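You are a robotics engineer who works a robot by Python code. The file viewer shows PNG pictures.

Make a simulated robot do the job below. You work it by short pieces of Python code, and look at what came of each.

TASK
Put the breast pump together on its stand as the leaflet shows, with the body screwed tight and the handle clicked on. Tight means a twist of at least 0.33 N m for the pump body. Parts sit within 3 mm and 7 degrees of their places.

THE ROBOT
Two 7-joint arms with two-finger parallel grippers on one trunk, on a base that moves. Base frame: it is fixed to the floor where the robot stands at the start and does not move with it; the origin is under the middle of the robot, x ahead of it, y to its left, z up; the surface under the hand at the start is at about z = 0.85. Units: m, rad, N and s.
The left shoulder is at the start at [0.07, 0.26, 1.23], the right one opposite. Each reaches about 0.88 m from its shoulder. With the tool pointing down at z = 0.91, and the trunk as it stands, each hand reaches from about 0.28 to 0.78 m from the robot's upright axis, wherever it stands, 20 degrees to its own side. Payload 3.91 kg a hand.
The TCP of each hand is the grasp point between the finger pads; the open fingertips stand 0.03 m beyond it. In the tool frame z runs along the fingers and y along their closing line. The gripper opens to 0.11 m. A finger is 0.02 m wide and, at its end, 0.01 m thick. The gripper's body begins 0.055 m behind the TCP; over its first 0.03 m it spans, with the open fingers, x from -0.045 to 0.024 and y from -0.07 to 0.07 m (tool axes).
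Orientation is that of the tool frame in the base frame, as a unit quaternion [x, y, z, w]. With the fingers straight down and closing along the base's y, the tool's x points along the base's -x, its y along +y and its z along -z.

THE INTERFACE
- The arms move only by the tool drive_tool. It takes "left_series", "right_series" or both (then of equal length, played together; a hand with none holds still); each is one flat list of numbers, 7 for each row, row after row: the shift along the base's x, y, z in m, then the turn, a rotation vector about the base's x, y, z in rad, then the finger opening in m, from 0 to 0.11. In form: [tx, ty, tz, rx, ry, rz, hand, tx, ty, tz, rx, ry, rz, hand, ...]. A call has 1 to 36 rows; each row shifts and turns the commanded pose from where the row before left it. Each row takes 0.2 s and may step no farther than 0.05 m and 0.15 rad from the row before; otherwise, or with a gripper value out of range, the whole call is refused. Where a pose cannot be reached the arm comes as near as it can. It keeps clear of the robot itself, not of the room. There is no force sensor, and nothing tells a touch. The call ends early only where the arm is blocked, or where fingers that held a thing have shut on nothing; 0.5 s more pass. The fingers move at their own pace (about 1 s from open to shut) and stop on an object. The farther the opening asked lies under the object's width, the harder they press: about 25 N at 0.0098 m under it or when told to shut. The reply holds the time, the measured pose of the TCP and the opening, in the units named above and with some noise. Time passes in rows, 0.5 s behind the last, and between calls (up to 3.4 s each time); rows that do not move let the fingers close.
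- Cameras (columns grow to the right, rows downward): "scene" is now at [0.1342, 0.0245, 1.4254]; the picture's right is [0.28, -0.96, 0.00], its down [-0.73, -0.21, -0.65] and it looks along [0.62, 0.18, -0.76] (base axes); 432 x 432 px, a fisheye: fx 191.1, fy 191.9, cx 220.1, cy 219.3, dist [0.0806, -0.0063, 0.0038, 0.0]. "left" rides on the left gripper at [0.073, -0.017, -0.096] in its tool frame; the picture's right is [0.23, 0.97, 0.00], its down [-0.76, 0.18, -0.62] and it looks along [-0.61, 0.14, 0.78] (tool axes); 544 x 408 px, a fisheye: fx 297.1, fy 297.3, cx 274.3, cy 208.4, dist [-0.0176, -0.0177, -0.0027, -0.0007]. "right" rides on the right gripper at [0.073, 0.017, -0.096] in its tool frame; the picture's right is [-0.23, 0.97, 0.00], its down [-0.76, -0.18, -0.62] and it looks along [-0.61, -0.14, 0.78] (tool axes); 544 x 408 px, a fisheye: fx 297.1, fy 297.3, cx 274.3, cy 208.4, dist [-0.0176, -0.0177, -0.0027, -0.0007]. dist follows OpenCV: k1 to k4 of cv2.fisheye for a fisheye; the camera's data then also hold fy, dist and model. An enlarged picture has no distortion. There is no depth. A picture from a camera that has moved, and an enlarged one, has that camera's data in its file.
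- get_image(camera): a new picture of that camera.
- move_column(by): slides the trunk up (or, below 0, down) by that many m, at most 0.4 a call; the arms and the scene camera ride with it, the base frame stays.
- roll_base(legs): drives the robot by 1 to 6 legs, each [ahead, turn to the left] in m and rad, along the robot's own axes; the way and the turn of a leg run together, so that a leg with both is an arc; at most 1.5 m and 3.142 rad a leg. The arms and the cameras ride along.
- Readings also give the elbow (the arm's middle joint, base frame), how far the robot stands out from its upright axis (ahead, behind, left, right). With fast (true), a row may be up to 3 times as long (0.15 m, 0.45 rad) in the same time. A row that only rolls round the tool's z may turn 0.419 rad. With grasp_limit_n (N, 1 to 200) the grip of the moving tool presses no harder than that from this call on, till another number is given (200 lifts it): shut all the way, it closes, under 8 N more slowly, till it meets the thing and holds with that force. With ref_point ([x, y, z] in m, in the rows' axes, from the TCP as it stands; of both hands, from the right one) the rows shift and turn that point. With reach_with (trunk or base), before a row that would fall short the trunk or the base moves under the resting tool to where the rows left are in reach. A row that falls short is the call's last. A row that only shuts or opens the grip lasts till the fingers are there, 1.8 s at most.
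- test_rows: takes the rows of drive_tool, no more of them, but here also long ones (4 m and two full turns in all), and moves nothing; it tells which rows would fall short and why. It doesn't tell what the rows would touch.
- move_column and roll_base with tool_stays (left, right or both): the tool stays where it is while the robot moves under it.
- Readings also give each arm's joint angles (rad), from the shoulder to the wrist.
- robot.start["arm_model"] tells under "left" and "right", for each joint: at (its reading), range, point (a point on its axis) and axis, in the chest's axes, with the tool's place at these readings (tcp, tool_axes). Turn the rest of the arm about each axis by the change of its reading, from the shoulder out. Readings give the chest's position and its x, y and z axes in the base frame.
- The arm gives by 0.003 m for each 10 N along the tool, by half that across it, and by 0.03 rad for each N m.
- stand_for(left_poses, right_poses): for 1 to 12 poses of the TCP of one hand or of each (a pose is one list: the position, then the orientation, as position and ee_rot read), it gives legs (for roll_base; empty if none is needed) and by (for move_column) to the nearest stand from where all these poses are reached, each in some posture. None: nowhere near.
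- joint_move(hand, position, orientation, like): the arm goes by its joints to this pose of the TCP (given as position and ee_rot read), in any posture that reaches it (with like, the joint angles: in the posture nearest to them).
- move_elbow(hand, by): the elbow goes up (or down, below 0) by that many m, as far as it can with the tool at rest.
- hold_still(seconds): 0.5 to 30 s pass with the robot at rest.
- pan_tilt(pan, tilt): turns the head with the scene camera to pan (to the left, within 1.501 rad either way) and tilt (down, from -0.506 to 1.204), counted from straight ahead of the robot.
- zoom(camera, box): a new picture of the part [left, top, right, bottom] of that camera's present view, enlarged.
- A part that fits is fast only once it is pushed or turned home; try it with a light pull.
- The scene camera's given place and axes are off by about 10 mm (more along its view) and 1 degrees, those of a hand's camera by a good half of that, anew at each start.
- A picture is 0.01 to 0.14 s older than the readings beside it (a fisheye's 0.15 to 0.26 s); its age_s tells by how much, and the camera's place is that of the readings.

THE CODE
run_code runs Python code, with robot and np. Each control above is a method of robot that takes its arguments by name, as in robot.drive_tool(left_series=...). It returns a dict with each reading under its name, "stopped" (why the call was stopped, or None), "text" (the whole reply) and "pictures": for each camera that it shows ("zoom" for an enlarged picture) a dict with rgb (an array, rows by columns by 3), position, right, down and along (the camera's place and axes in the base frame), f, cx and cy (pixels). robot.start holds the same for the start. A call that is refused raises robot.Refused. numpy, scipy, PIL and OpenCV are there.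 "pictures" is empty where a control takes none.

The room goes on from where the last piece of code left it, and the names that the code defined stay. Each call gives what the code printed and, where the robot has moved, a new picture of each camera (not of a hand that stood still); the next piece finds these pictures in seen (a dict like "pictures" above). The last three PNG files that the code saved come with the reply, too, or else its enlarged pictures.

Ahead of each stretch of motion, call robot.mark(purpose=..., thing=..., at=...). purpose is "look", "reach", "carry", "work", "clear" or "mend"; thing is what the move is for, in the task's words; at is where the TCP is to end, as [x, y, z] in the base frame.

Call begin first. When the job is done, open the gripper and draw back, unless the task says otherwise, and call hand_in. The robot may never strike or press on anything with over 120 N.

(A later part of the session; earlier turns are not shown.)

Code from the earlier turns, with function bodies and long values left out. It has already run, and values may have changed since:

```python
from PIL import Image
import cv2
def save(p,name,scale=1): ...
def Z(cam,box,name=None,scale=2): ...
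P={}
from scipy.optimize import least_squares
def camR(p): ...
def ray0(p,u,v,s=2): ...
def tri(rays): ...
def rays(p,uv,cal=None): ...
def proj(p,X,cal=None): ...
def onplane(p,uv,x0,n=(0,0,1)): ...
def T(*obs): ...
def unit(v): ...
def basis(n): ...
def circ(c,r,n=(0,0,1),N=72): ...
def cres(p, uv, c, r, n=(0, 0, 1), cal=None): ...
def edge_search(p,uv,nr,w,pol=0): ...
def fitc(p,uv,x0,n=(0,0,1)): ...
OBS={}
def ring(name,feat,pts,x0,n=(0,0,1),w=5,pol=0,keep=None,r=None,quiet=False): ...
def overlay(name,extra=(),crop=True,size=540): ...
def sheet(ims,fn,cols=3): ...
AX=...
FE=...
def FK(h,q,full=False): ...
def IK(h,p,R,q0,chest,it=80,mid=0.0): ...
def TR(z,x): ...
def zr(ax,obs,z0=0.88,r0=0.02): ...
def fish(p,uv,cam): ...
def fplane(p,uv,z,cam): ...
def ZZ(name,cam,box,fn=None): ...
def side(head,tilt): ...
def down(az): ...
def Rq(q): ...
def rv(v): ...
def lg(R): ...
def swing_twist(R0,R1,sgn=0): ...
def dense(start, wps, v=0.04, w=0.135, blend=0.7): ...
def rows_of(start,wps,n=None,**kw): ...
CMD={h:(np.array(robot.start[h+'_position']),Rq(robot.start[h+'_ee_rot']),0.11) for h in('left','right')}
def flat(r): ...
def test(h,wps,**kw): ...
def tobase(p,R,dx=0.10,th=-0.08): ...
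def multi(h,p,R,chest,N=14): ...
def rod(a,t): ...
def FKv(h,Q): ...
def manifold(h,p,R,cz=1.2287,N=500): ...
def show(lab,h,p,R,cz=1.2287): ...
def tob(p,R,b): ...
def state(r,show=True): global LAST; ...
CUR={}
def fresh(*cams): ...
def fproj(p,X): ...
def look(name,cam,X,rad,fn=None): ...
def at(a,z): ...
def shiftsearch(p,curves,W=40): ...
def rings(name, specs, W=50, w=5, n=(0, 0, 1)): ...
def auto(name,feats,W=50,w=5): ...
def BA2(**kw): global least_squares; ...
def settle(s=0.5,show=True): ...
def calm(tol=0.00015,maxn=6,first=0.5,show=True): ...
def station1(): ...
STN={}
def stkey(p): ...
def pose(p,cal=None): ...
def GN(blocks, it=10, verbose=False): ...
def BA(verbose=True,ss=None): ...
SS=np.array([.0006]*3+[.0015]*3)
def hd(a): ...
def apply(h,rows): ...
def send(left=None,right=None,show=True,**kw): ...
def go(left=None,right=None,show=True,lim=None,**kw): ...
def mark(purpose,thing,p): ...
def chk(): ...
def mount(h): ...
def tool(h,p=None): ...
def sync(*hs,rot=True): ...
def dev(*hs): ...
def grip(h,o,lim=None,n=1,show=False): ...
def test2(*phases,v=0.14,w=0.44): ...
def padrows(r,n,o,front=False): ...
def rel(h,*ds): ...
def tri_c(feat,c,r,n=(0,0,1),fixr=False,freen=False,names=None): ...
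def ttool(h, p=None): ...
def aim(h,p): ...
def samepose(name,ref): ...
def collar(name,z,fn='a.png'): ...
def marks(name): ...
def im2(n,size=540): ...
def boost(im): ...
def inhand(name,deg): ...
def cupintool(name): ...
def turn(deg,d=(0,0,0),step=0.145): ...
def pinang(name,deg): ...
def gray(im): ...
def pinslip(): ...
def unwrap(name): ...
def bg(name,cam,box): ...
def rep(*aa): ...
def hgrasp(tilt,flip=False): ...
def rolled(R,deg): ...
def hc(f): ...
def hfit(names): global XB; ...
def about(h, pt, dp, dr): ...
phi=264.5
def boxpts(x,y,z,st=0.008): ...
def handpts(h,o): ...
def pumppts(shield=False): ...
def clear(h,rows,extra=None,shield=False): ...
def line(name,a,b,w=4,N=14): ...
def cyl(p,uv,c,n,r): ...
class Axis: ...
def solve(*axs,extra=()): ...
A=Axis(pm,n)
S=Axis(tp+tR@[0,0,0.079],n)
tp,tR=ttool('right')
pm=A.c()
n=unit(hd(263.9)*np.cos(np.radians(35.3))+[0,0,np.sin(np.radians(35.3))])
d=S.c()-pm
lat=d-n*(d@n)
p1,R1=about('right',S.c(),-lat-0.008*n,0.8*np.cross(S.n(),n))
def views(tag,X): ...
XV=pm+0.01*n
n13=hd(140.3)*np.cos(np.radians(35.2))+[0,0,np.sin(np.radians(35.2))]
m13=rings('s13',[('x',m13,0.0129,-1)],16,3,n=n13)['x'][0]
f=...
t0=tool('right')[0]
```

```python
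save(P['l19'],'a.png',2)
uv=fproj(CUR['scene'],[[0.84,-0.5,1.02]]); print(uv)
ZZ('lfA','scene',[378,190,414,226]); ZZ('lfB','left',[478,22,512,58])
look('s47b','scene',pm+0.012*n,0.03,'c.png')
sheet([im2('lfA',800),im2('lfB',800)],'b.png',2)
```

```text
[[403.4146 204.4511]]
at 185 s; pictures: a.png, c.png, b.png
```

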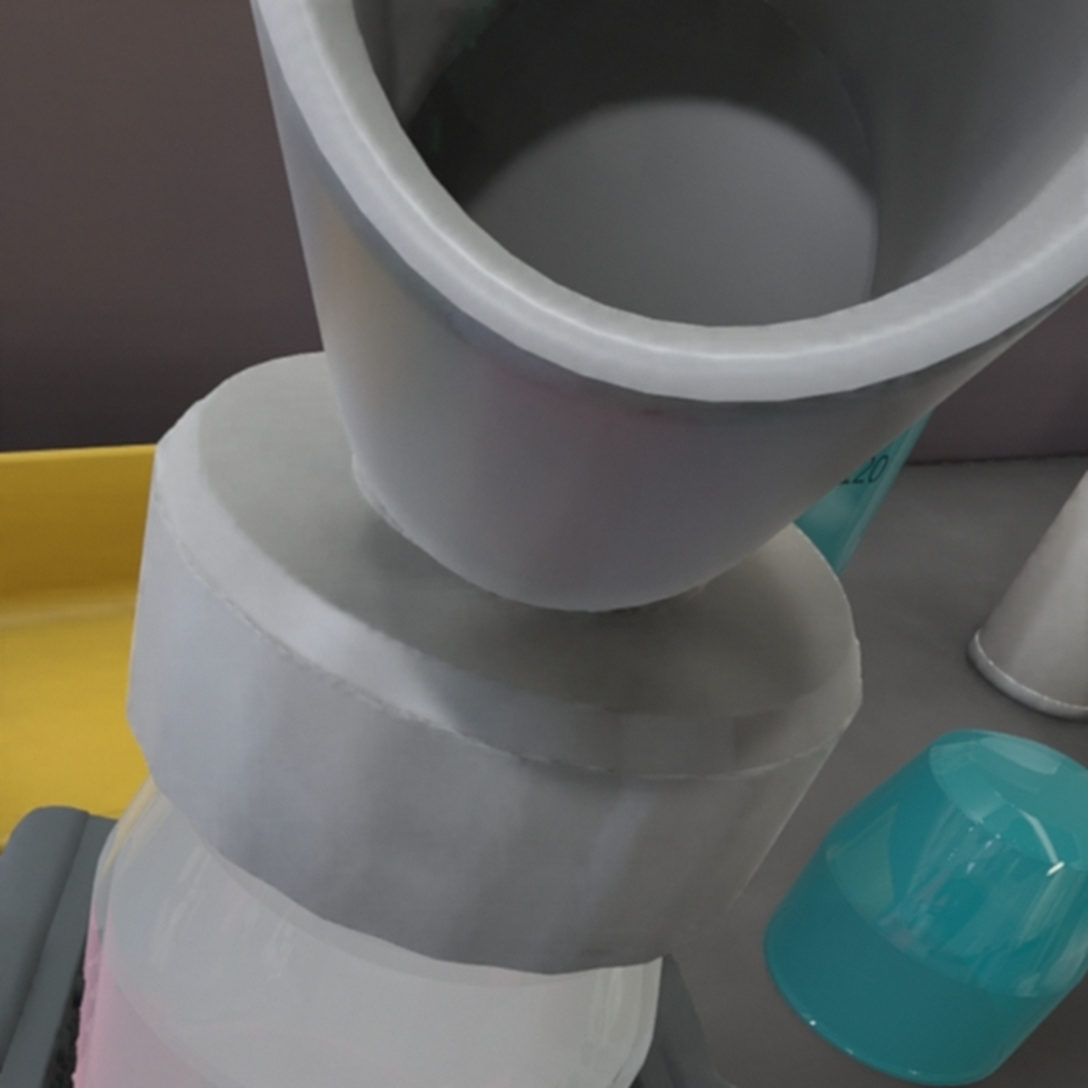

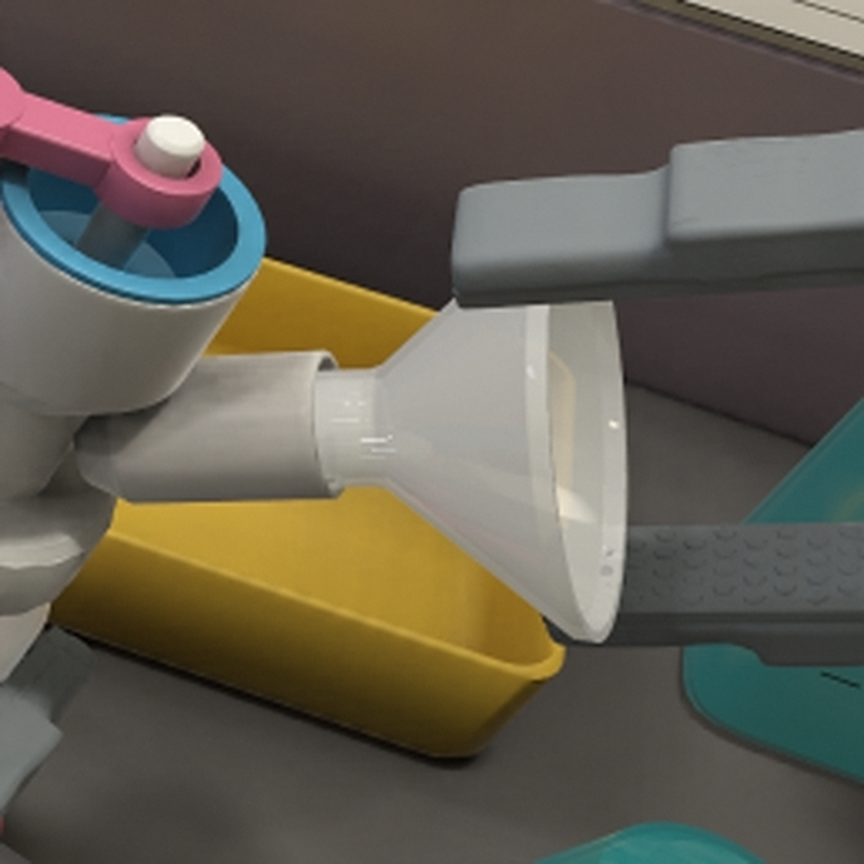

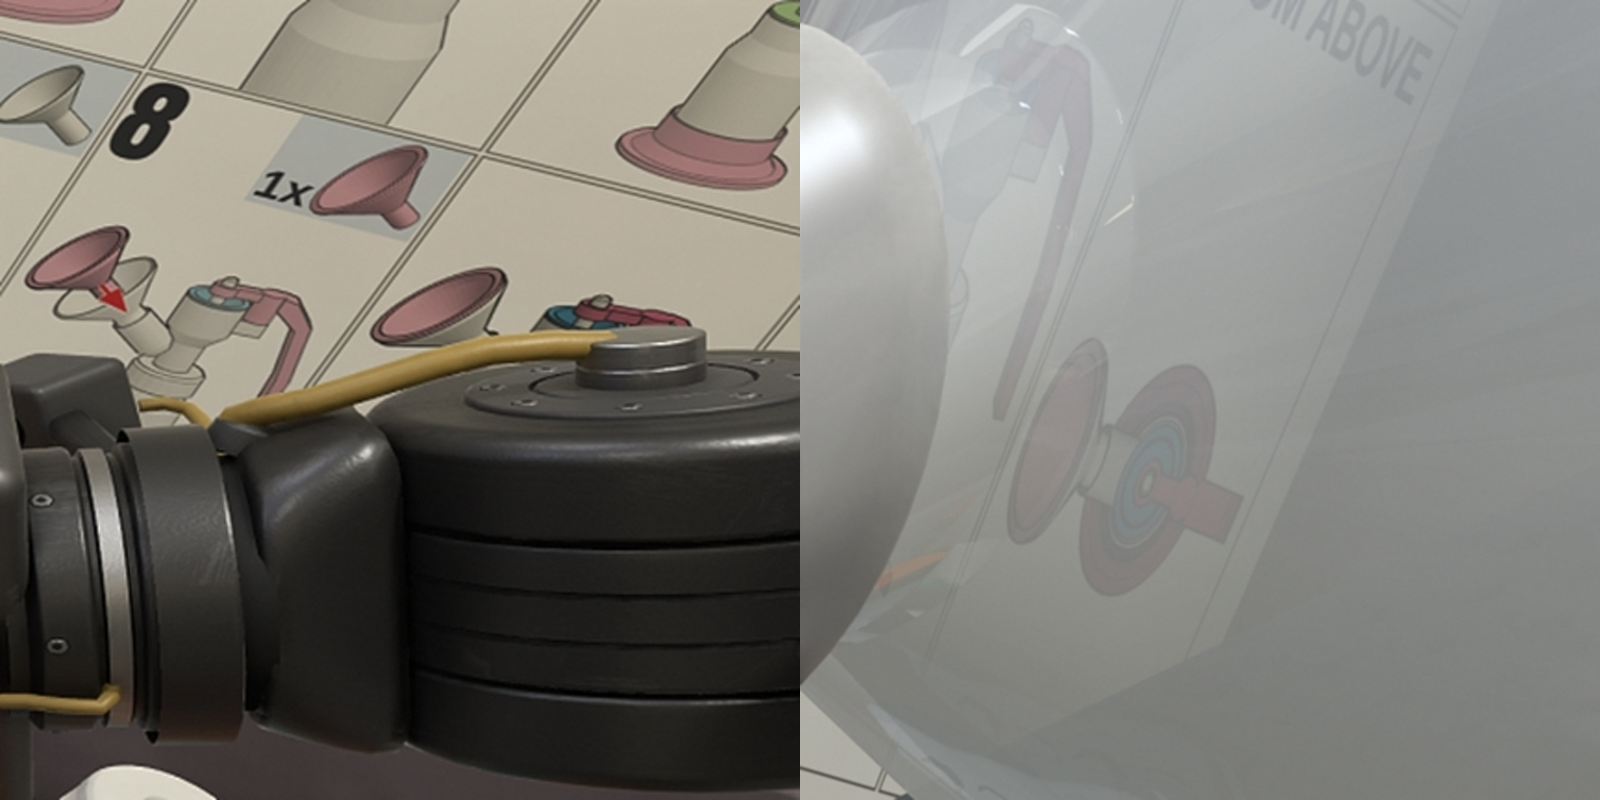

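```python
def portax(az,top): return np.r_[AX['b9'],top-0.0298]+0.0458*hd(az), hd(az)*np.cos(np.radians(35.2))+[0,0,np.sin(np.radians(35.2))]
m19,n19=portax(130.3,0.9446+0.083)
ring('l19','y',[(255,20),(330,178),(500,340),(740,402),(950,362),(1070,292)],m19,n=n19,w=5)
m19,_,_=tri_c('y',m19,0.0129,n19,fixr=True,names=['l19'])
f=least_squares(lambda x:cres(P['l19'],[(430,100),(490,25),(850,110),(877,220),(870,290)],m19-x[0]*n19,x[1],n19),[0.025,0.011],x_scale=1e-3); print('depth l19',f.x,f.fun)
tp,tR=ttool('right',P['r13']); n_=tR@np.array([0.8166,0,-0.577]); m_=tp+tR@np.array([0.0455,0,0.034])
ring('r13','y',[(218,275),(440,70),(597,215),(365,402)],m_,n=n_,w=6); m_,_,_=tri_c('y',m_,0.0129,n_,fixr=True,names=['r13'])
f=least_squares(lambda x:cres(P['r13'],[(425,378),(460,360),(490,352)],m_-x[0]*n_,0.0109,n_),[0.025],x_scale=1e-3); print('depth r13',f.x,f.fun)
lat=hd(phi-90)
a_=onplane(P['s45'],[(345,435),(590,429)],pm,lat); print('stem length',(a_[1]-a_[0])@n)
a_=onplane(P['s47b'],[(331,424),(384,425)],pm,lat); print('showing',(a_[1]-a_[0])@n)
print(zr('sh',[('l39',[(432,580),(470,502),(543,477),(615,505),(649,580)])],0.885,0.0105),FE['sh_hole'])
```

```text
l19 y c [ 0.5701 -0.0737  0.9986] r 0.0131 n 22 rms 0.27
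y [ 0.5697 -0.0732  0.9986] r 0.0129  [('l19', 0.3)]
depth l19 [0.0259 0.0105] [-6.9859 -1.2558  0.348   4.1976  3.8195]
r13 y c [ 0.5665 -0.0779  1.0237] r 0.0130 n 59 rms 0.42
y [ 0.5664 -0.0776  1.0248] r 0.0129  [('r13', 0.4)]
depth r13 [0.0267] [ 2.6121 -0.2249 -2.3336]
stem length 0.03471190599795349
showing 0.00787430733711492
(array([0.8833, 0.0108]), np.float64(0.9)) ['sh', np.float64(0.9174815013397951), np.float64(0.008644463399868773)]
at 185 s; pictures: none, as the robot has not moved
```

```python
def neck(tag): ZZ('n'+tag,'left',[455,0,515,50]); ZZ('k'+tag,'scene',[318,207,354,243])
neck('0')
send(right=[np.r_[-0.0015*n,0,0,0,0]]*2,show=False); settle(show=False); dev(); neck('1')
send(right=[np.r_[0.0035*n,0,0,0,0]]*3,show=False); settle(show=False); dev(); neck('2')
sheet([im2(a+b) for a in'nk' for b in '012'],'a.png')
```

```text
dev left [ 0.5905 -0.103   0.9027] [ 1.3  2.7 -3.3] [-0.0115  0.0064  0.0112] open 0.0508
dev right [ 0.591  -0.1967  1.0241] [-0.3 -3.4  3.8] [0.0003 0.0008 0.0005] open 0.0719
dev left [ 0.5906 -0.1062  0.9045] [ 1.4 -0.5 -1.5] [-0.0034  0.0037  0.003 ] open 0.0508
dev right [ 0.591  -0.2023  1.0243] [ 0.7 -0.5 -2.1] [-0.0049  0.0015  0.003 ] open 0.0719
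at 188 s; pictures: scene, right, a.png
```

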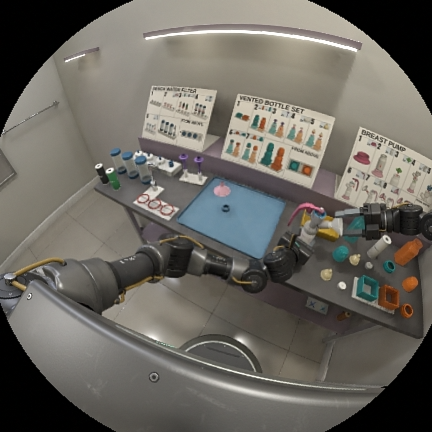

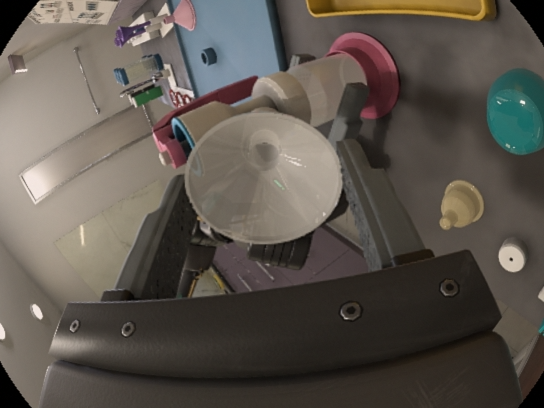

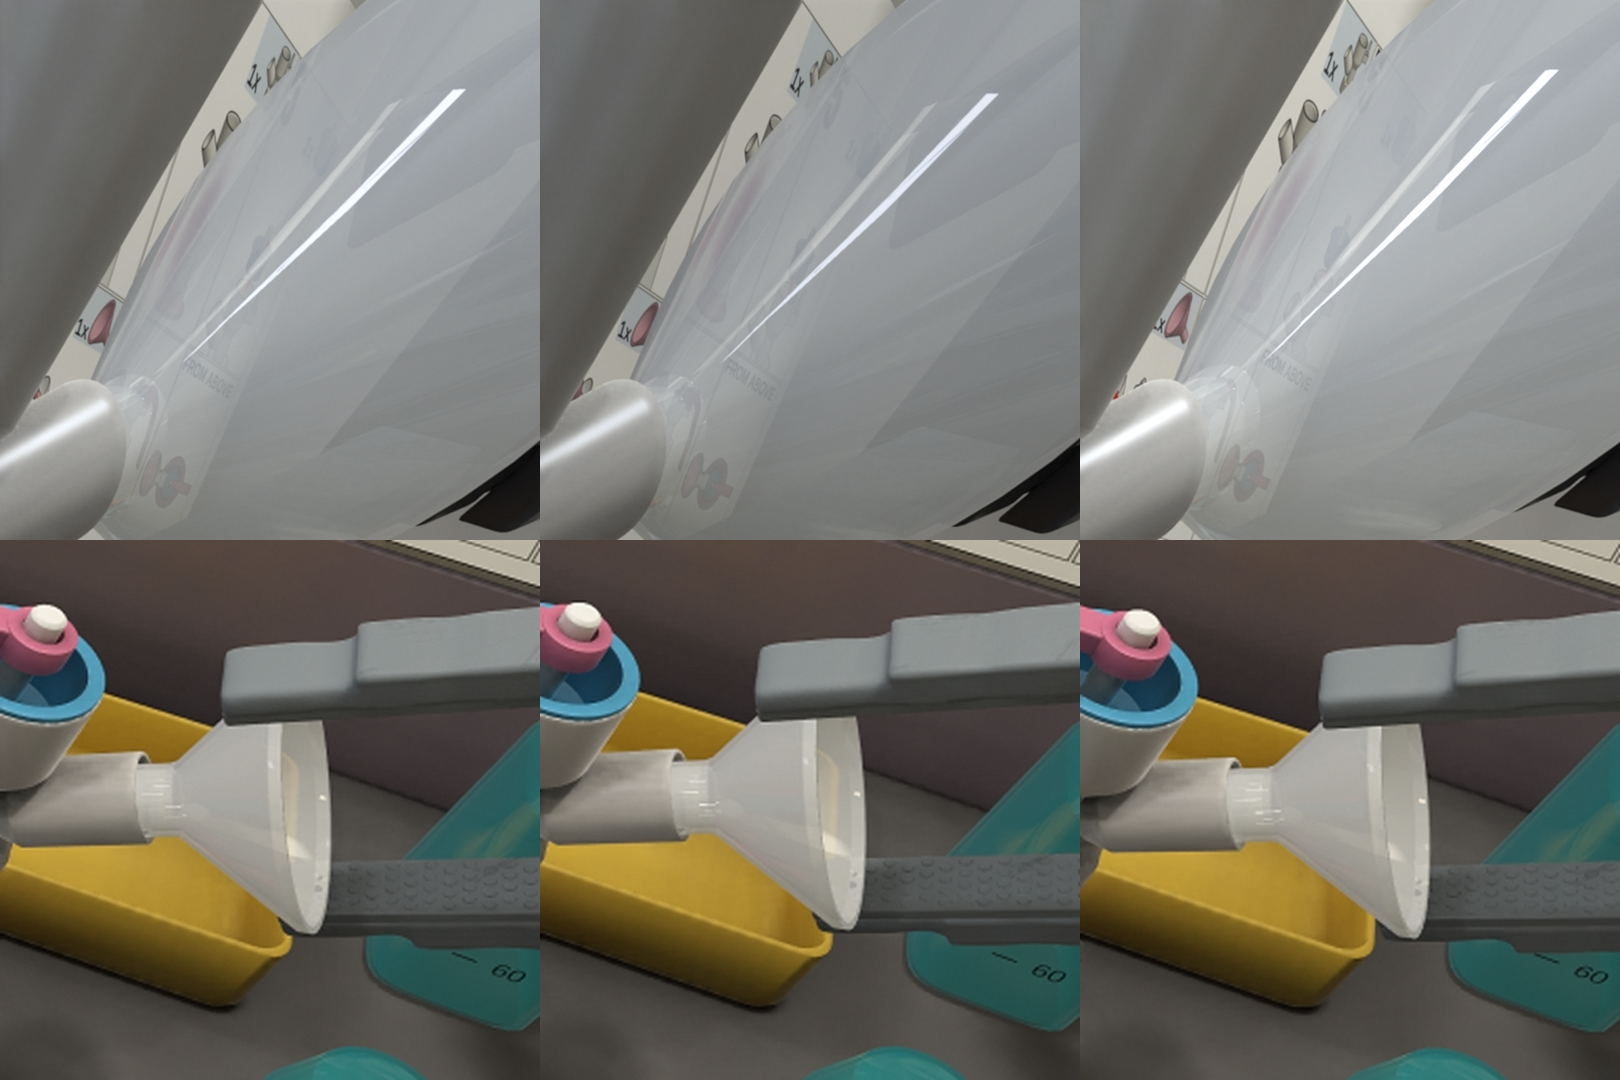

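```python
def track(n0,X,half,n1,rng_=160):
    u0=(proj(P[n0],X)[0]+.5)/2-.5; i=np.round(u0).astype(int); t=P[n0]['rgb'][i[1]-half[1]:i[1]+half[1],i[0]-half[0]:i[0]+half[0]]
    u1=(proj(P[n1],X)[0]+.5)/2-.5
    f=lambda im:cv2.resize((im.min(2)>95).astype(np.float32)*60+im.min(2).astype(np.float32)*0.5,None,fx=4,fy=4,interpolation=cv2.INTER_CUBIC)
    m=cv2.matchTemplate(f(P[n1]['rgb']),f(t),cv2.TM_CCOEFF_NORMED); _,v,_,loc=cv2.minMaxLoc(m)
    u=np.array(loc)/4+half+(u0-i); return onplane(P[n1],(u+.5)*2-.5,pm,lat)[0],round(v,2)
lat=hd(263.9-90); tip0=S.c(); nk=tip0+n*0.041
for nm in('s46','k0','k1','k2'):
    a,v1=track('s45',nk,(16,60),nm); b,v2=track('s45',pm-0.007*n,(14,44),nm)
    print(nm,v1,v2,'inserted mm %.1f'%(1e3*((b+0.007*n)-(a-0.041*n))@n))
print('tip from s45',(onplane(P['s45'],[(343,435),(357,378),(363,492)],pm,lat)-pm)@n,(tip0-pm)@n)
f=least_squares(lambda x:cres(P['l19'],[(430,100),(490,25),(850,110),(877,220),(870,290)],m19-x[0]*n19+x[1]*hd(220),0.0109,n19),[0.025,0],x_scale=1e-3); print('depth l19',f.x,f.fun)
sheet([overlay('l19',extra=[circ(m19-d*n19,0.0109,n19) for d in(0.002,0.024,0.028)],crop=False,size=700),overlay('r13',extra=[circ(m_-d*n_,0.0109,n_) for d in(0.002,0.024,0.028)],size=700)],'a.png',2)
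```

```text
s46 0.96 0.99 inserted mm 12.8
k0 0.91 0.99 inserted mm 23.5
k1 0.91 0.99 inserted mm 23.5
k2 0.92 1.0 inserted mm 22.0
tip from s45 [0.011  0.0153 0.0116] 0.015127698909700083
depth l19 [0.0272 0.0002] [-5.1844  3.733   1.1717  0.2258 -2.9628]
at 188 s; pictures: a.png
```

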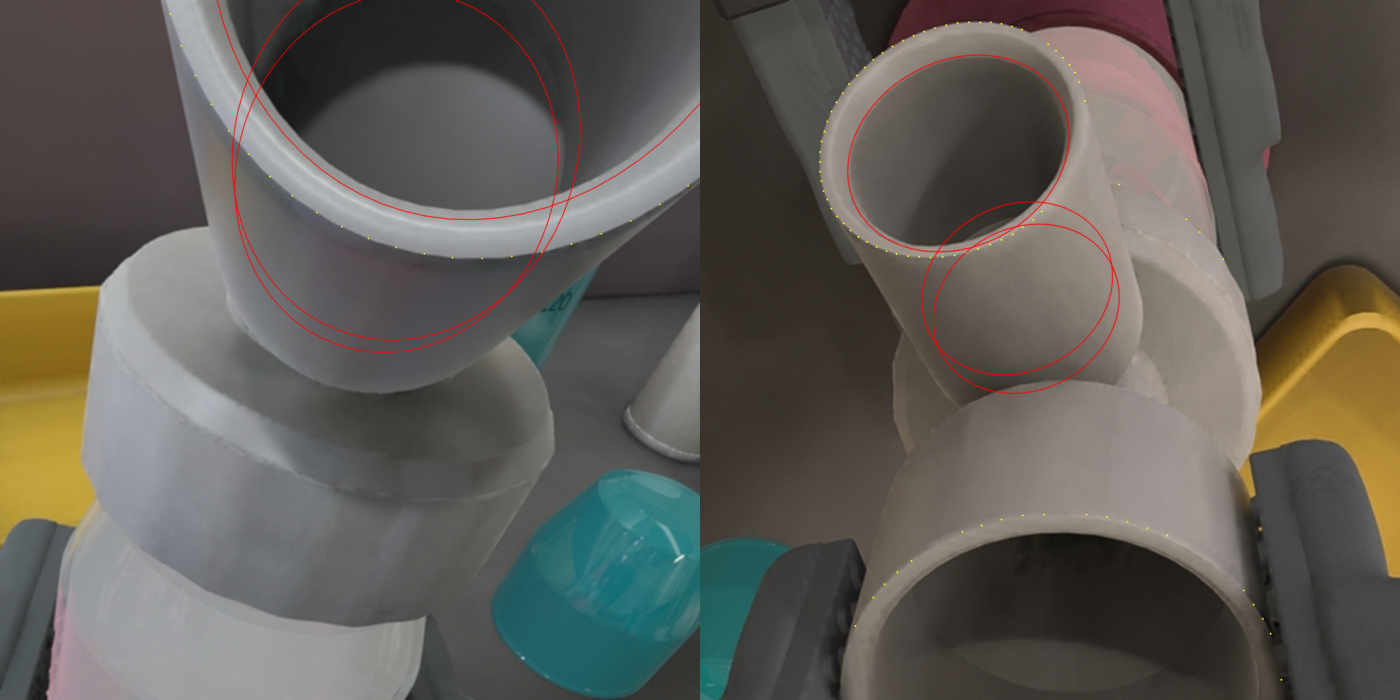

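```python
mark('work','breast shield (draw clear and press home again)',CMD['right'][0])
p22=CMD['right'][0].copy()
go(right=rel('right',0.027*n),v=0.009,show=False); settle(show=False); dev()
ZZ('l48','left',[420,0,544,50],'a.png'); look('r48','right',XV,0.07); look('s48','scene',XV,0.03,'b.png')
```

```text
dev left [ 0.5906 -0.1065  0.9046] [ 1.4 -0.7 -1.4] [-0.004   0.0036  0.0028] open 0.0508
dev right [ 0.5887 -0.2216  1.0408] [ 0.7  2.1 -1.2] [-0.0024  0.004   0.0032] open 0.0719
at 190 s; pictures: scene, right, a.png, b.png
```

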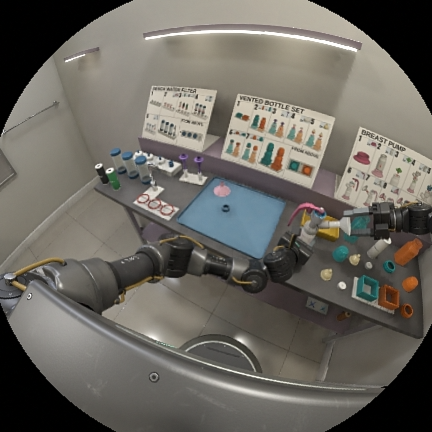

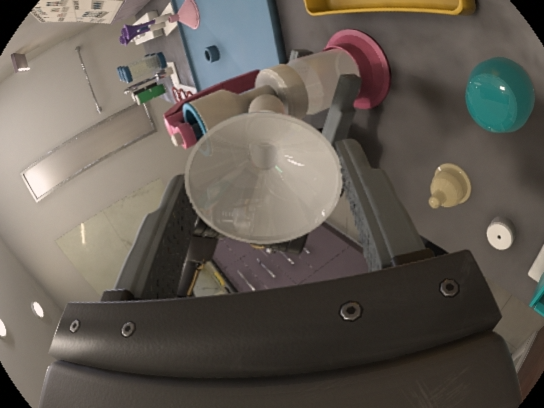

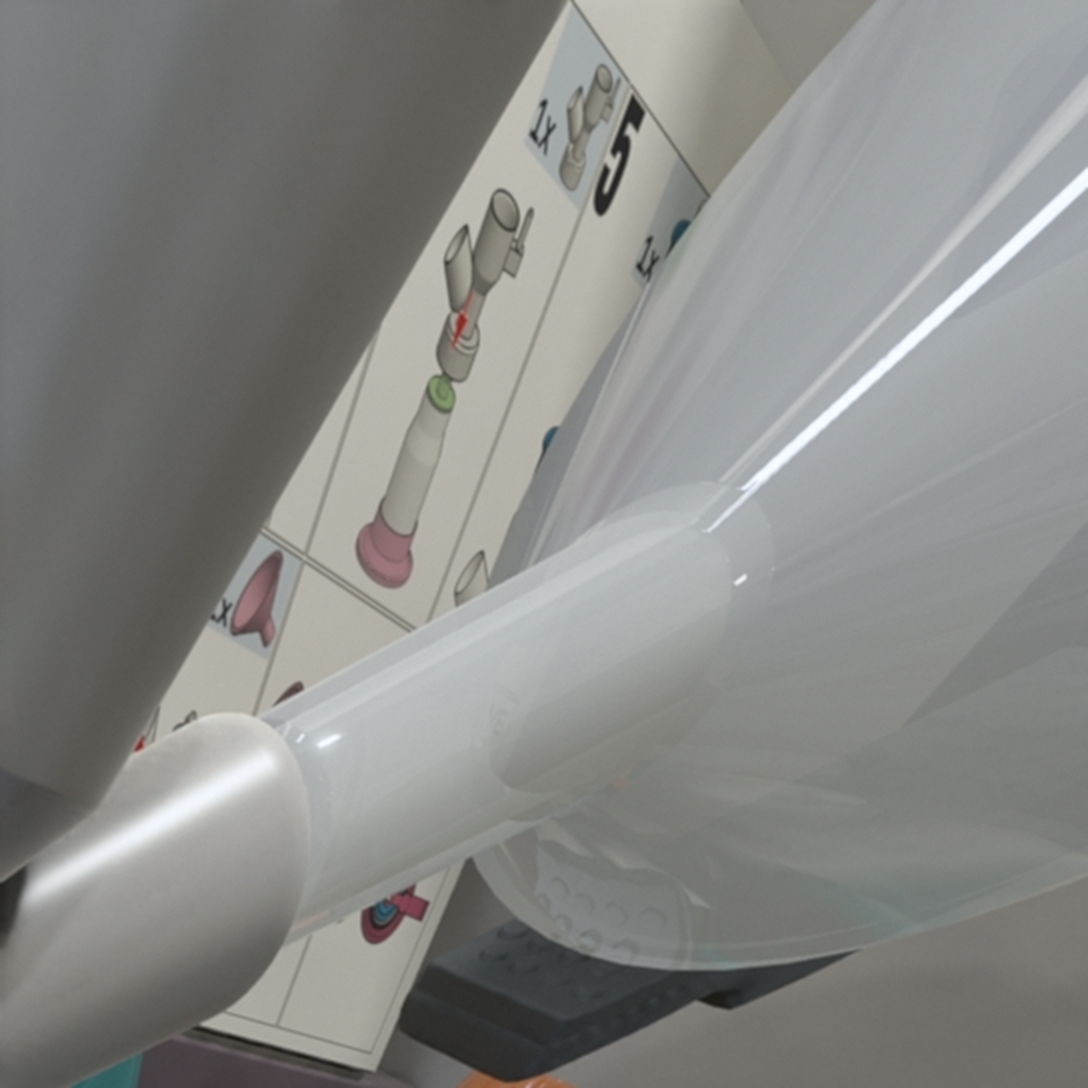

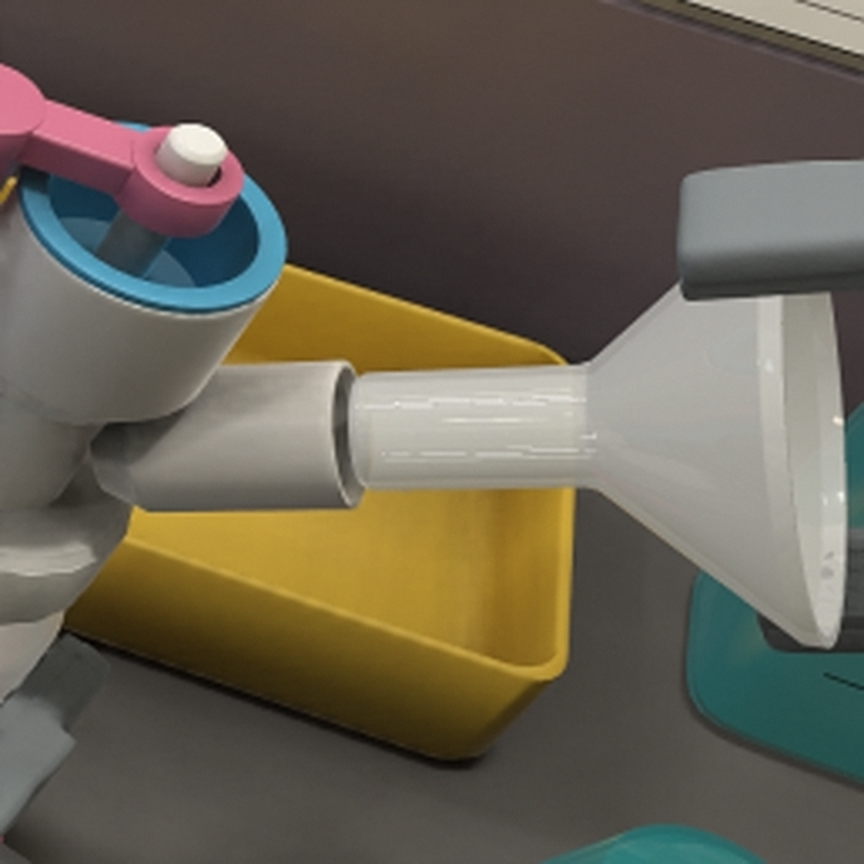

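```python
def al(nm,uv): return float((onplane(P[nm],uv,pm,lat)[0]-pm)@n*1e3)
print('s48 mouth,tip,neck',al('s48',(350,433)),al('s48',(363.5,432)),al('s48',(591,425)))
print('s47b mouth,neck',al('s47b',(331,424)),al('s47b',(384,425)))
print('s45 mouth,tip,neck',al('s45',(271,442)),al('s45',(358.5,435)),al('s45',(591,429)))
def ins(nm):
    a,v1=track('s45',nk,(16,60),nm); b,v2=track('s45',pm-0.007*n,(14,44),nm)
    x=1e3*((b+0.007*n)-(a-0.041*n))@n; print(nm,v1,v2,'inserted (old zero) %.1f'%x,'port moved',((b+0.007*n-pm)*1e3).round(1)); return x
ins('s48'); ins('s47b'); ins('k1'); ins('k2')
def crop(nm,b,k=5): return np.array(Image.fromarray(P[nm]['rgb']).crop([x//2 for x in b]).resize(((b[2]-b[0])//2*k,(b[3]-b[1])//2*k),Image.BICUBIC))
sheet([crop('s48',(300,340,640,530)),crop('s47b',(280,330,620,520))],'a.png',1)
```

```text
s48 mouth,tip,neck -0.35173658521789825 1.7167101059003855 34.64537957007236
s47b mouth,neck -2.474308371915452 5.421004711237315
s45 mouth,tip,neck -0.09729141419712252 13.246859849213344 46.1630438649241
s48 0.99 0.99 inserted (old zero) -4.3 port moved [0.  0.4 0. ]
s47b 0.91 0.99 inserted (old zero) 23.5 port moved [0.3 2.6 0.9]
k1 0.91 0.99 inserted (old zero) 23.5 port moved [0.4 4.1 1.2]
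k2 0.92 1.0 inserted (old zero) 22.0 port moved [-0.  -0.2  0.5]
at 190 s; pictures: a.png
```

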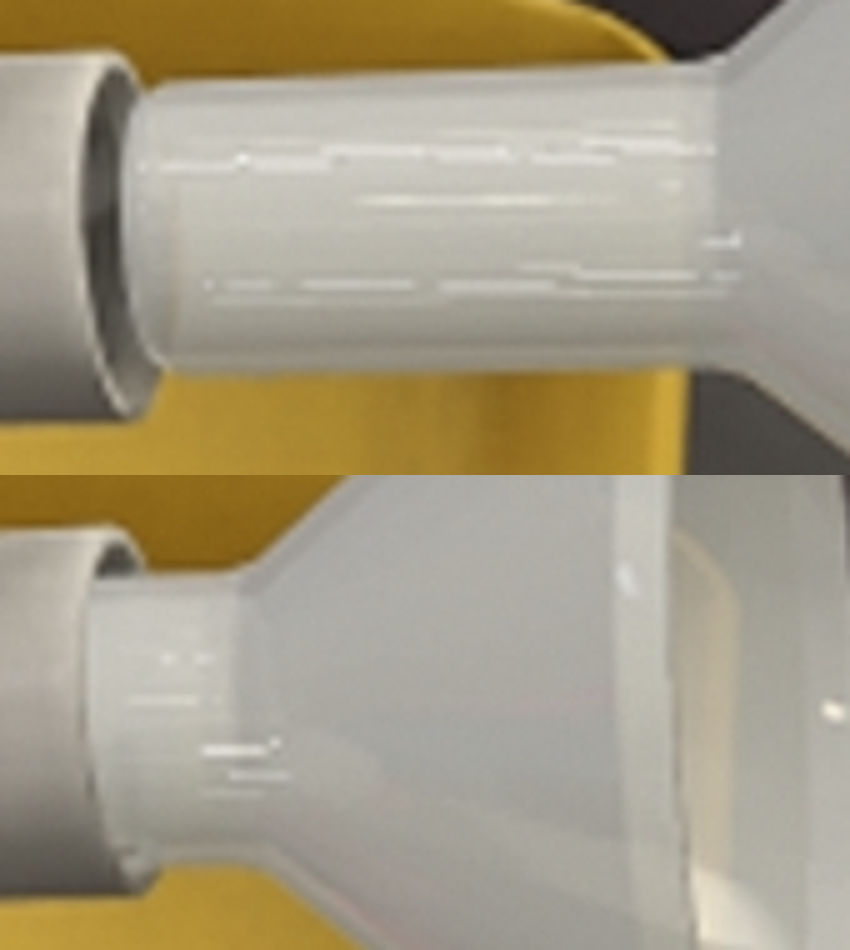

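```python
pc0=p22-0.001*n; Rc0=CMD['right'][1].copy(); fw=-hd(263.9); ax_=np.cross([0,0,1],fw)
def press(k): return (pc0+k*(0.0092*fw+[0.0003,0,-0.0018]),rv(ax_*0.011*k)@Rc0,None)
go(right=[(pc0,None,None),press(1.0)],v=0.006,show=False,lim=200); settle(show=False); dev(); neck('3'); ins('k3')
go(right=[press(1.55)],v=0.004,blend=0,show=False); settle(show=False); dev(); neck('4'); ins('k4')
sheet([im2(a+b) for a in'nk' for b in '134'],'a.png')
```

```text
dev left [ 0.5905 -0.1027  0.9051] [ 1.3  3.  -0.9] [-0.0154  0.0052  0.0119] open 0.0508
dev right [ 0.5916 -0.1958  1.0265] [-0.1 -4.   2.5] [-0.0039 -0.0016  0.0013] open 0.0718
k3 0.9 0.98 inserted (old zero) 22.0 port moved [0.7 6.2 1. ]
dev left [ 0.5924 -0.0994  0.9043] [ 3.2  6.4 -1.7] [-0.0181  0.0057  0.0182] open 0.0508
dev right [ 0.5945 -0.1915  1.0271] [ 2.2 -4.7  4.1] [-0.0025 -0.0007  0.0017] open 0.0718
k4 0.91 0.99 inserted (old zero) 20.8 port moved [1.  9.8 0.9]
at 194 s; pictures: scene, right, left, a.png
```

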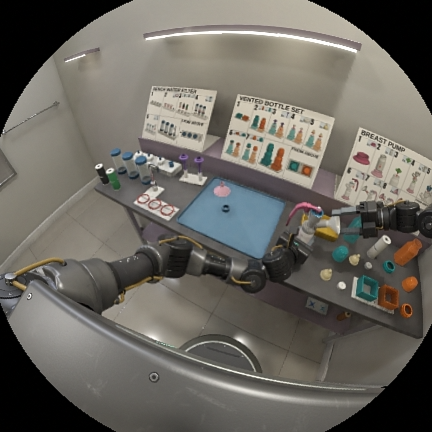

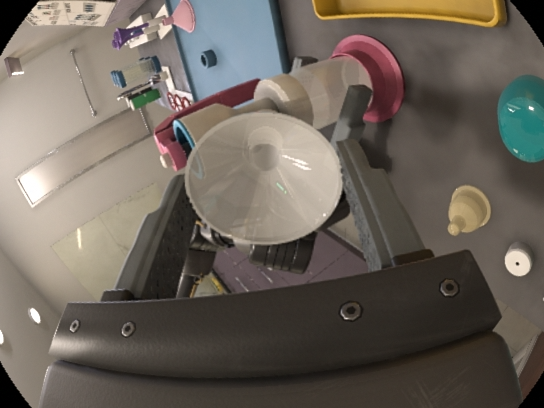

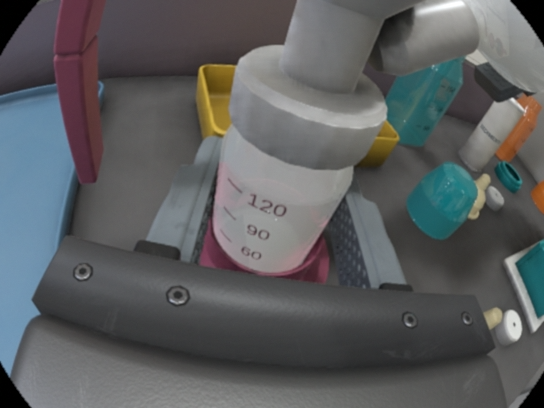

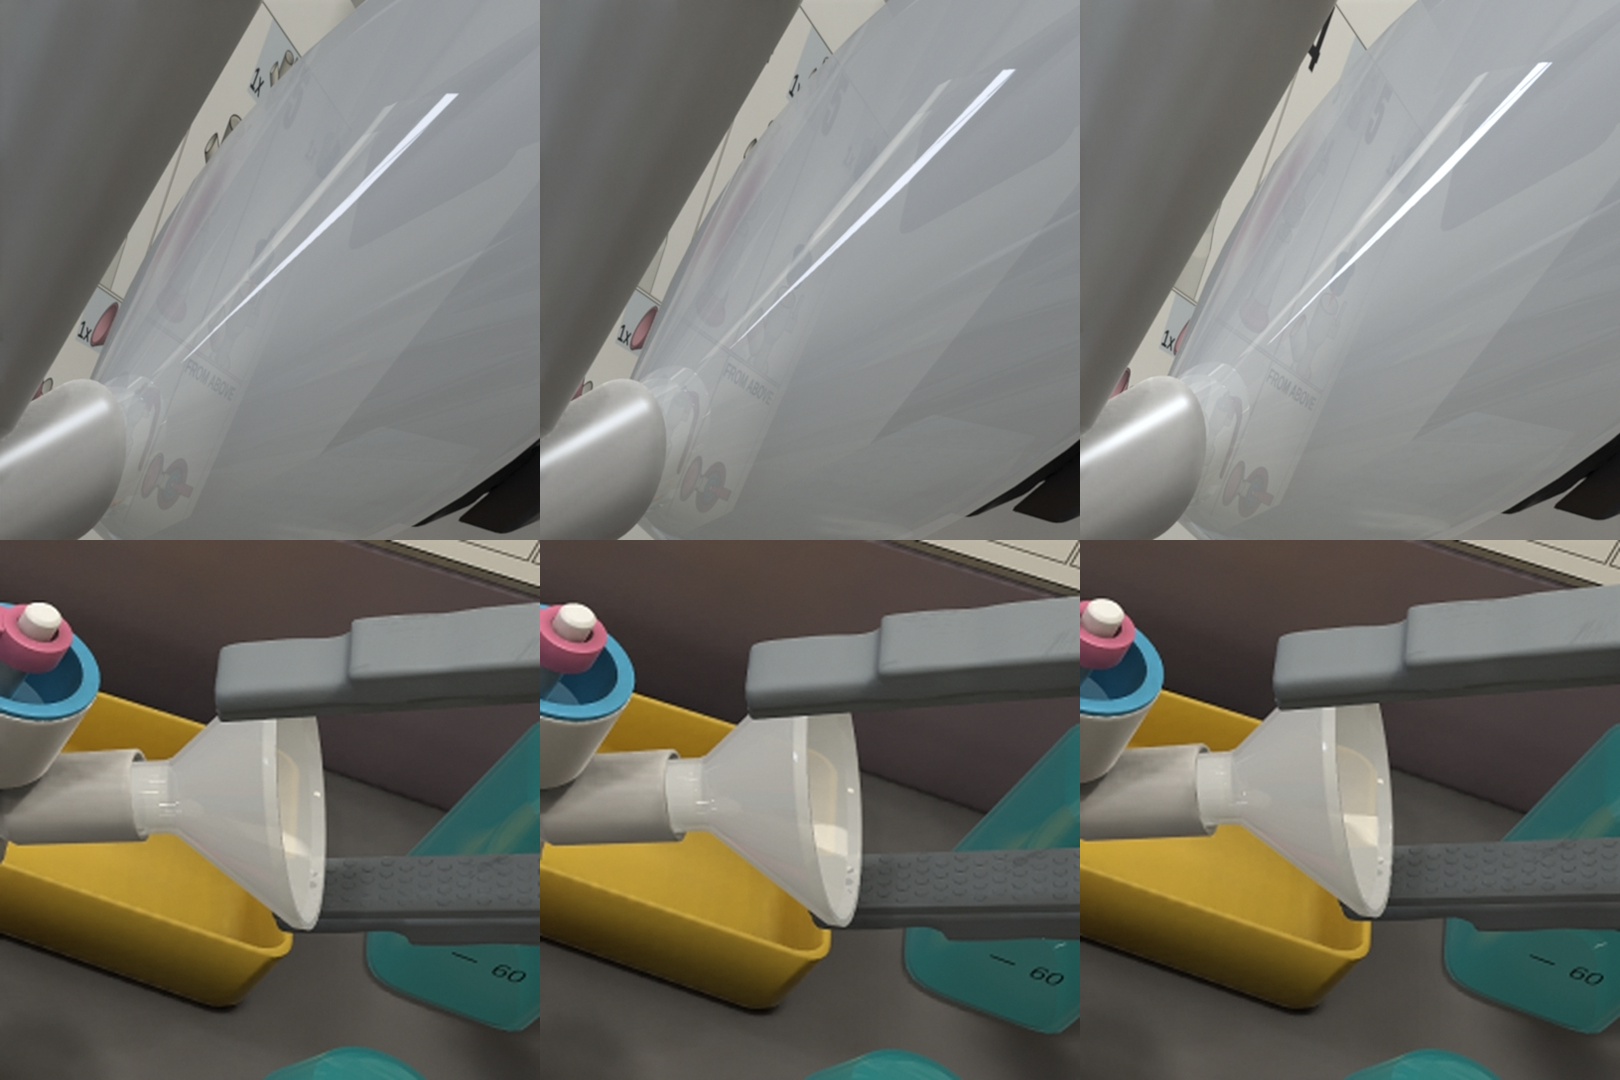

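```python
go(right=[press(0),(pc0+0.003*n,None,None)],v=0.006,blend=0,show=False); settle(show=False); dev(); neck('5'); ins('k5')
sheet([im2(a+b) for a in'nk' for b in '025'],'a.png')
```

```text
dev left [ 0.5905 -0.1062  0.9037] [ 1.3 -0.4 -2.3] [-0.0006  0.0027  0.0019] open 0.0508
dev right [ 0.5925 -0.202   1.0262] [ 2.4  1.4 -1.3] [-0.0033  0.0008  0.0065] open 0.0718
k5 0.9 0.99 inserted (old zero) 20.0 port moved [0.  0.3 0.5]
at 195 s; pictures: scene, right, left, a.png
```

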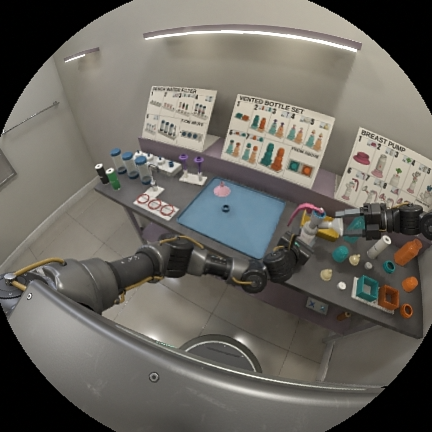

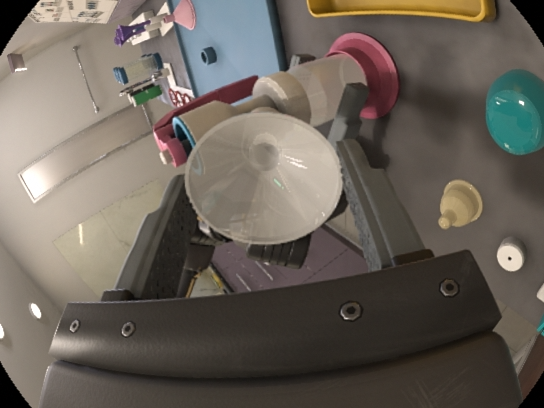

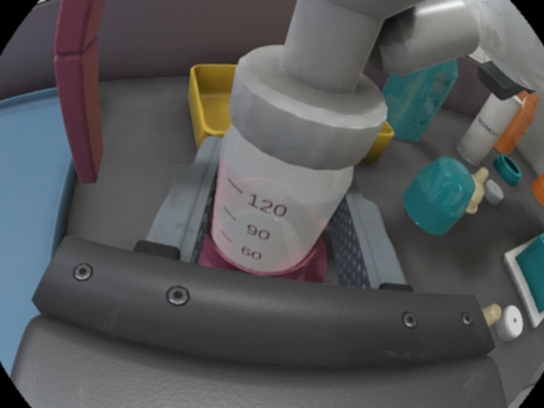

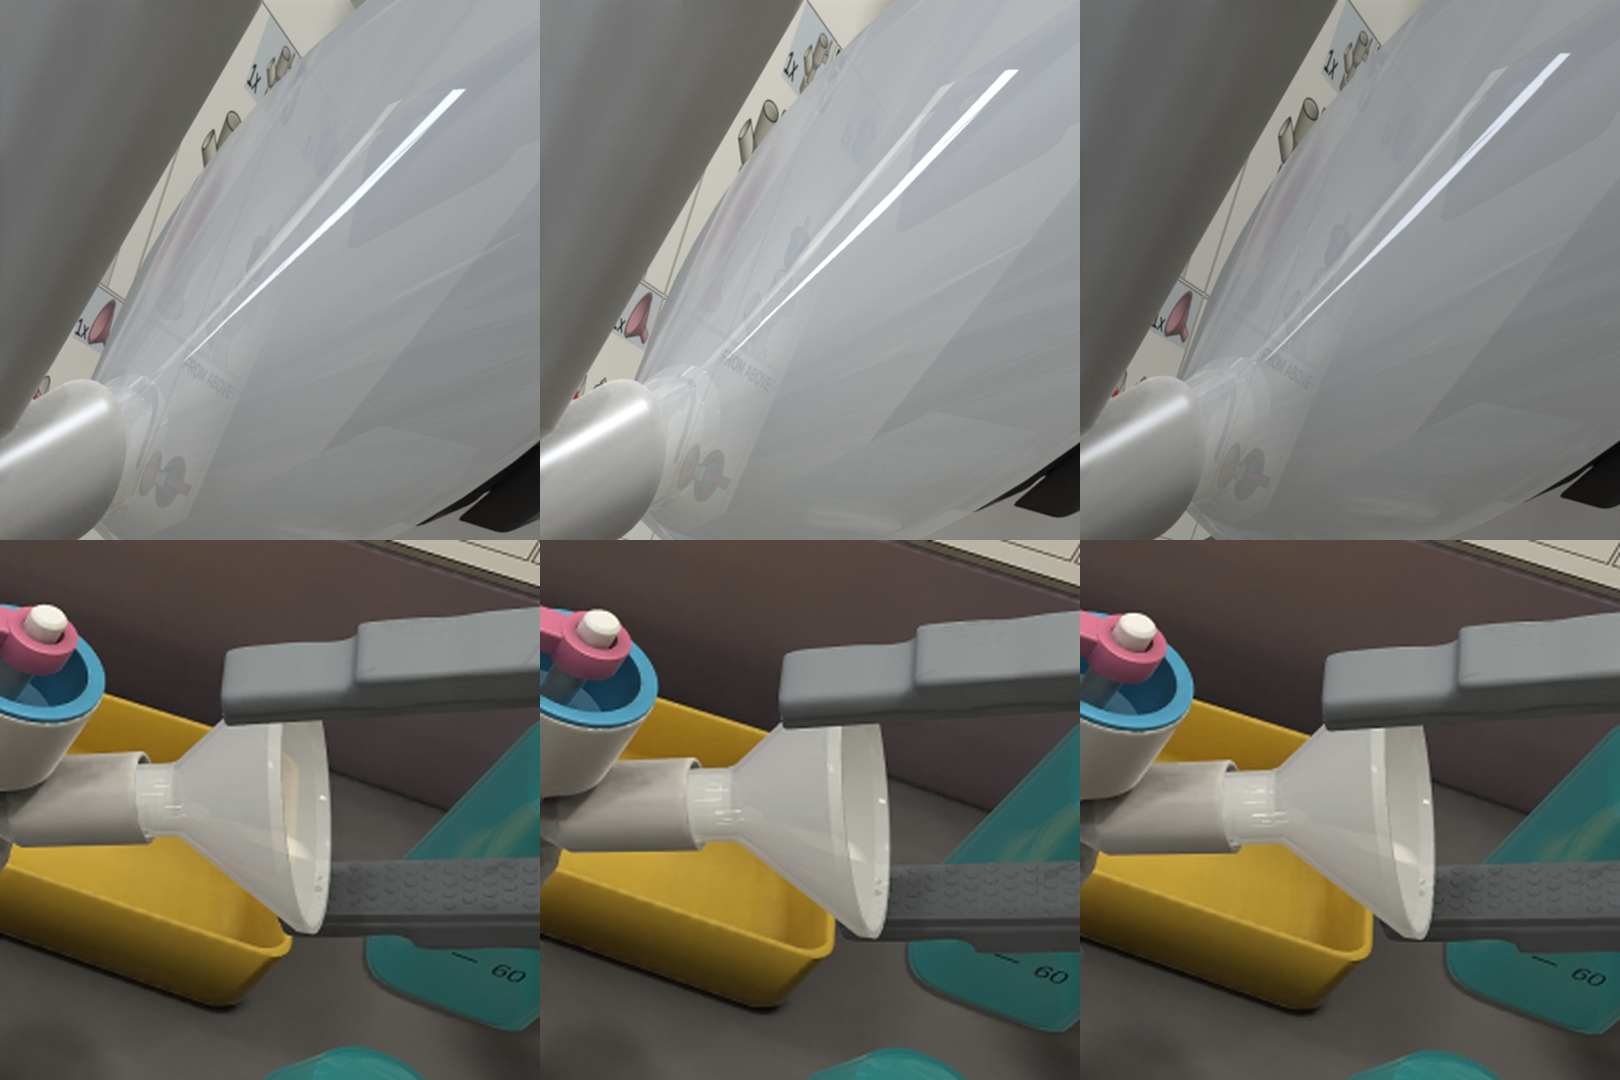

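```python
import inspect
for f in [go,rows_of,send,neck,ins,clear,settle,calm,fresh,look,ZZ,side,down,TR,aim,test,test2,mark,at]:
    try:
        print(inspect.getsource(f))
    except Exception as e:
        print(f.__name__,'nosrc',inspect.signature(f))
print(CMD, pc0, n, pm)
```

```text
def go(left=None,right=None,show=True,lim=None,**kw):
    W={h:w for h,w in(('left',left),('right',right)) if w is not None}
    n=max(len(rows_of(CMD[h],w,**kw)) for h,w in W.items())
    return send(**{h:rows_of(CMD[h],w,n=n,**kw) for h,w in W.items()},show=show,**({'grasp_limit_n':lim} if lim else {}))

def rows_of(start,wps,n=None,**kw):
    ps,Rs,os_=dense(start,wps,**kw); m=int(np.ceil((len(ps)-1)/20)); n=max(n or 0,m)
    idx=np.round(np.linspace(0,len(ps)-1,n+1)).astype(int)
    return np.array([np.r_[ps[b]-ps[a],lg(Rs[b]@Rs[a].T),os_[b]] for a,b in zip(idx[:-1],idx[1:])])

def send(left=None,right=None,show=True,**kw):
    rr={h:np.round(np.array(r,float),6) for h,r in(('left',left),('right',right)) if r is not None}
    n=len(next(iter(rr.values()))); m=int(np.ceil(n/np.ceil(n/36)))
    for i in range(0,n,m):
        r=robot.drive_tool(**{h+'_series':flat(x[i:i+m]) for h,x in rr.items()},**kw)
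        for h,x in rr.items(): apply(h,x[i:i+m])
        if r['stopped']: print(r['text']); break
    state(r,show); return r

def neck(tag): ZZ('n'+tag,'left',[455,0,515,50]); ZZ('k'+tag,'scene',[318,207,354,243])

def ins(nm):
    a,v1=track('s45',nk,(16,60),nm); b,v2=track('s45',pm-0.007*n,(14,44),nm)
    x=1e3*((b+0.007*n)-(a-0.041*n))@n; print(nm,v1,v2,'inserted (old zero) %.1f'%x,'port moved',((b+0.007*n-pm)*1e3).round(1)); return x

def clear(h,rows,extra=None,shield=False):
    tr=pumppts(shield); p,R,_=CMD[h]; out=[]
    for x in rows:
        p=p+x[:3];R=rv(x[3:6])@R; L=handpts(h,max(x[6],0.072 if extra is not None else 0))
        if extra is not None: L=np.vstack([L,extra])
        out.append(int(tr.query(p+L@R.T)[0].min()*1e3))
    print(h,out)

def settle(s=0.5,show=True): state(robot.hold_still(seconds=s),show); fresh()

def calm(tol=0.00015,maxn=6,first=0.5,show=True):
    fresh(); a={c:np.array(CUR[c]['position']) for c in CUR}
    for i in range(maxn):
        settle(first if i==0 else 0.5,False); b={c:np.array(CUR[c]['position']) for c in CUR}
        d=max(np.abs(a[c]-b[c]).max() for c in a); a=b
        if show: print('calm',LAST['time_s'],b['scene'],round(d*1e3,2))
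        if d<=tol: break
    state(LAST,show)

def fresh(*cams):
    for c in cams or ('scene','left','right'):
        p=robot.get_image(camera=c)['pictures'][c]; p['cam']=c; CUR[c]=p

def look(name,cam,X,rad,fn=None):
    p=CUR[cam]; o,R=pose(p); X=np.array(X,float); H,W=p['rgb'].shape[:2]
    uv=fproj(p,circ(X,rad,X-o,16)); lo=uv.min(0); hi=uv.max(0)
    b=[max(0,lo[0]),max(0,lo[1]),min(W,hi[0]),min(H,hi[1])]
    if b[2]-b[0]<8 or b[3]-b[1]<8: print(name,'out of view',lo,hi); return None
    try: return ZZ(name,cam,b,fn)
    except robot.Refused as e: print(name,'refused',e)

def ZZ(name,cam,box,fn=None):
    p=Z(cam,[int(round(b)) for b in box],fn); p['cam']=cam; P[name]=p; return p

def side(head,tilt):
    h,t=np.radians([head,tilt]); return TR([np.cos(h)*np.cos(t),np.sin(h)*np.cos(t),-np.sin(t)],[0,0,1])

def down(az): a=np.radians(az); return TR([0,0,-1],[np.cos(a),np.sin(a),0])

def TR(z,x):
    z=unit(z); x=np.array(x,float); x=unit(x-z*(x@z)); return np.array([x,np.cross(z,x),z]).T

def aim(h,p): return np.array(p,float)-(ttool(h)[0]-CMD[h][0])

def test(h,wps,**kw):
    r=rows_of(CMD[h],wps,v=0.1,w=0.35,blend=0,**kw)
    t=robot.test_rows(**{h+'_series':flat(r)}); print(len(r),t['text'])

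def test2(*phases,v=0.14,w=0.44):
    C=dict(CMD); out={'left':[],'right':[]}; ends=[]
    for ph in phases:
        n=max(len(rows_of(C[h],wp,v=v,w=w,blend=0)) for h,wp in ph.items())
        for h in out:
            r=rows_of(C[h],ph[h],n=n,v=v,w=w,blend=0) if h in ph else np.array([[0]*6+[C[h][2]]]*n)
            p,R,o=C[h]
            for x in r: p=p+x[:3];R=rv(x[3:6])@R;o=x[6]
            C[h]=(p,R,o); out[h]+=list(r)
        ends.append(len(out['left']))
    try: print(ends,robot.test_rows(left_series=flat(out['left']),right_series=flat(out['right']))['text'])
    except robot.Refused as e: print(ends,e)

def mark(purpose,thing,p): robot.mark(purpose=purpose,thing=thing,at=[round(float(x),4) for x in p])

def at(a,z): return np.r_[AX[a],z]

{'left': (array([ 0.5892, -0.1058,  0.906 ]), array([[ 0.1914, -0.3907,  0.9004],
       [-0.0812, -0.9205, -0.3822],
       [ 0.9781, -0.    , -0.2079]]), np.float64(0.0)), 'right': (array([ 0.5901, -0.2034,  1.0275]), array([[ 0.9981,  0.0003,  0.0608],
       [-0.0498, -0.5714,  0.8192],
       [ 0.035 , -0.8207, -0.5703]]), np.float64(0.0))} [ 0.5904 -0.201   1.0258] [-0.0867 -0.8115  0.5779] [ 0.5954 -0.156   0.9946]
at 195 s; pictures: none, as the robot has not moved
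```

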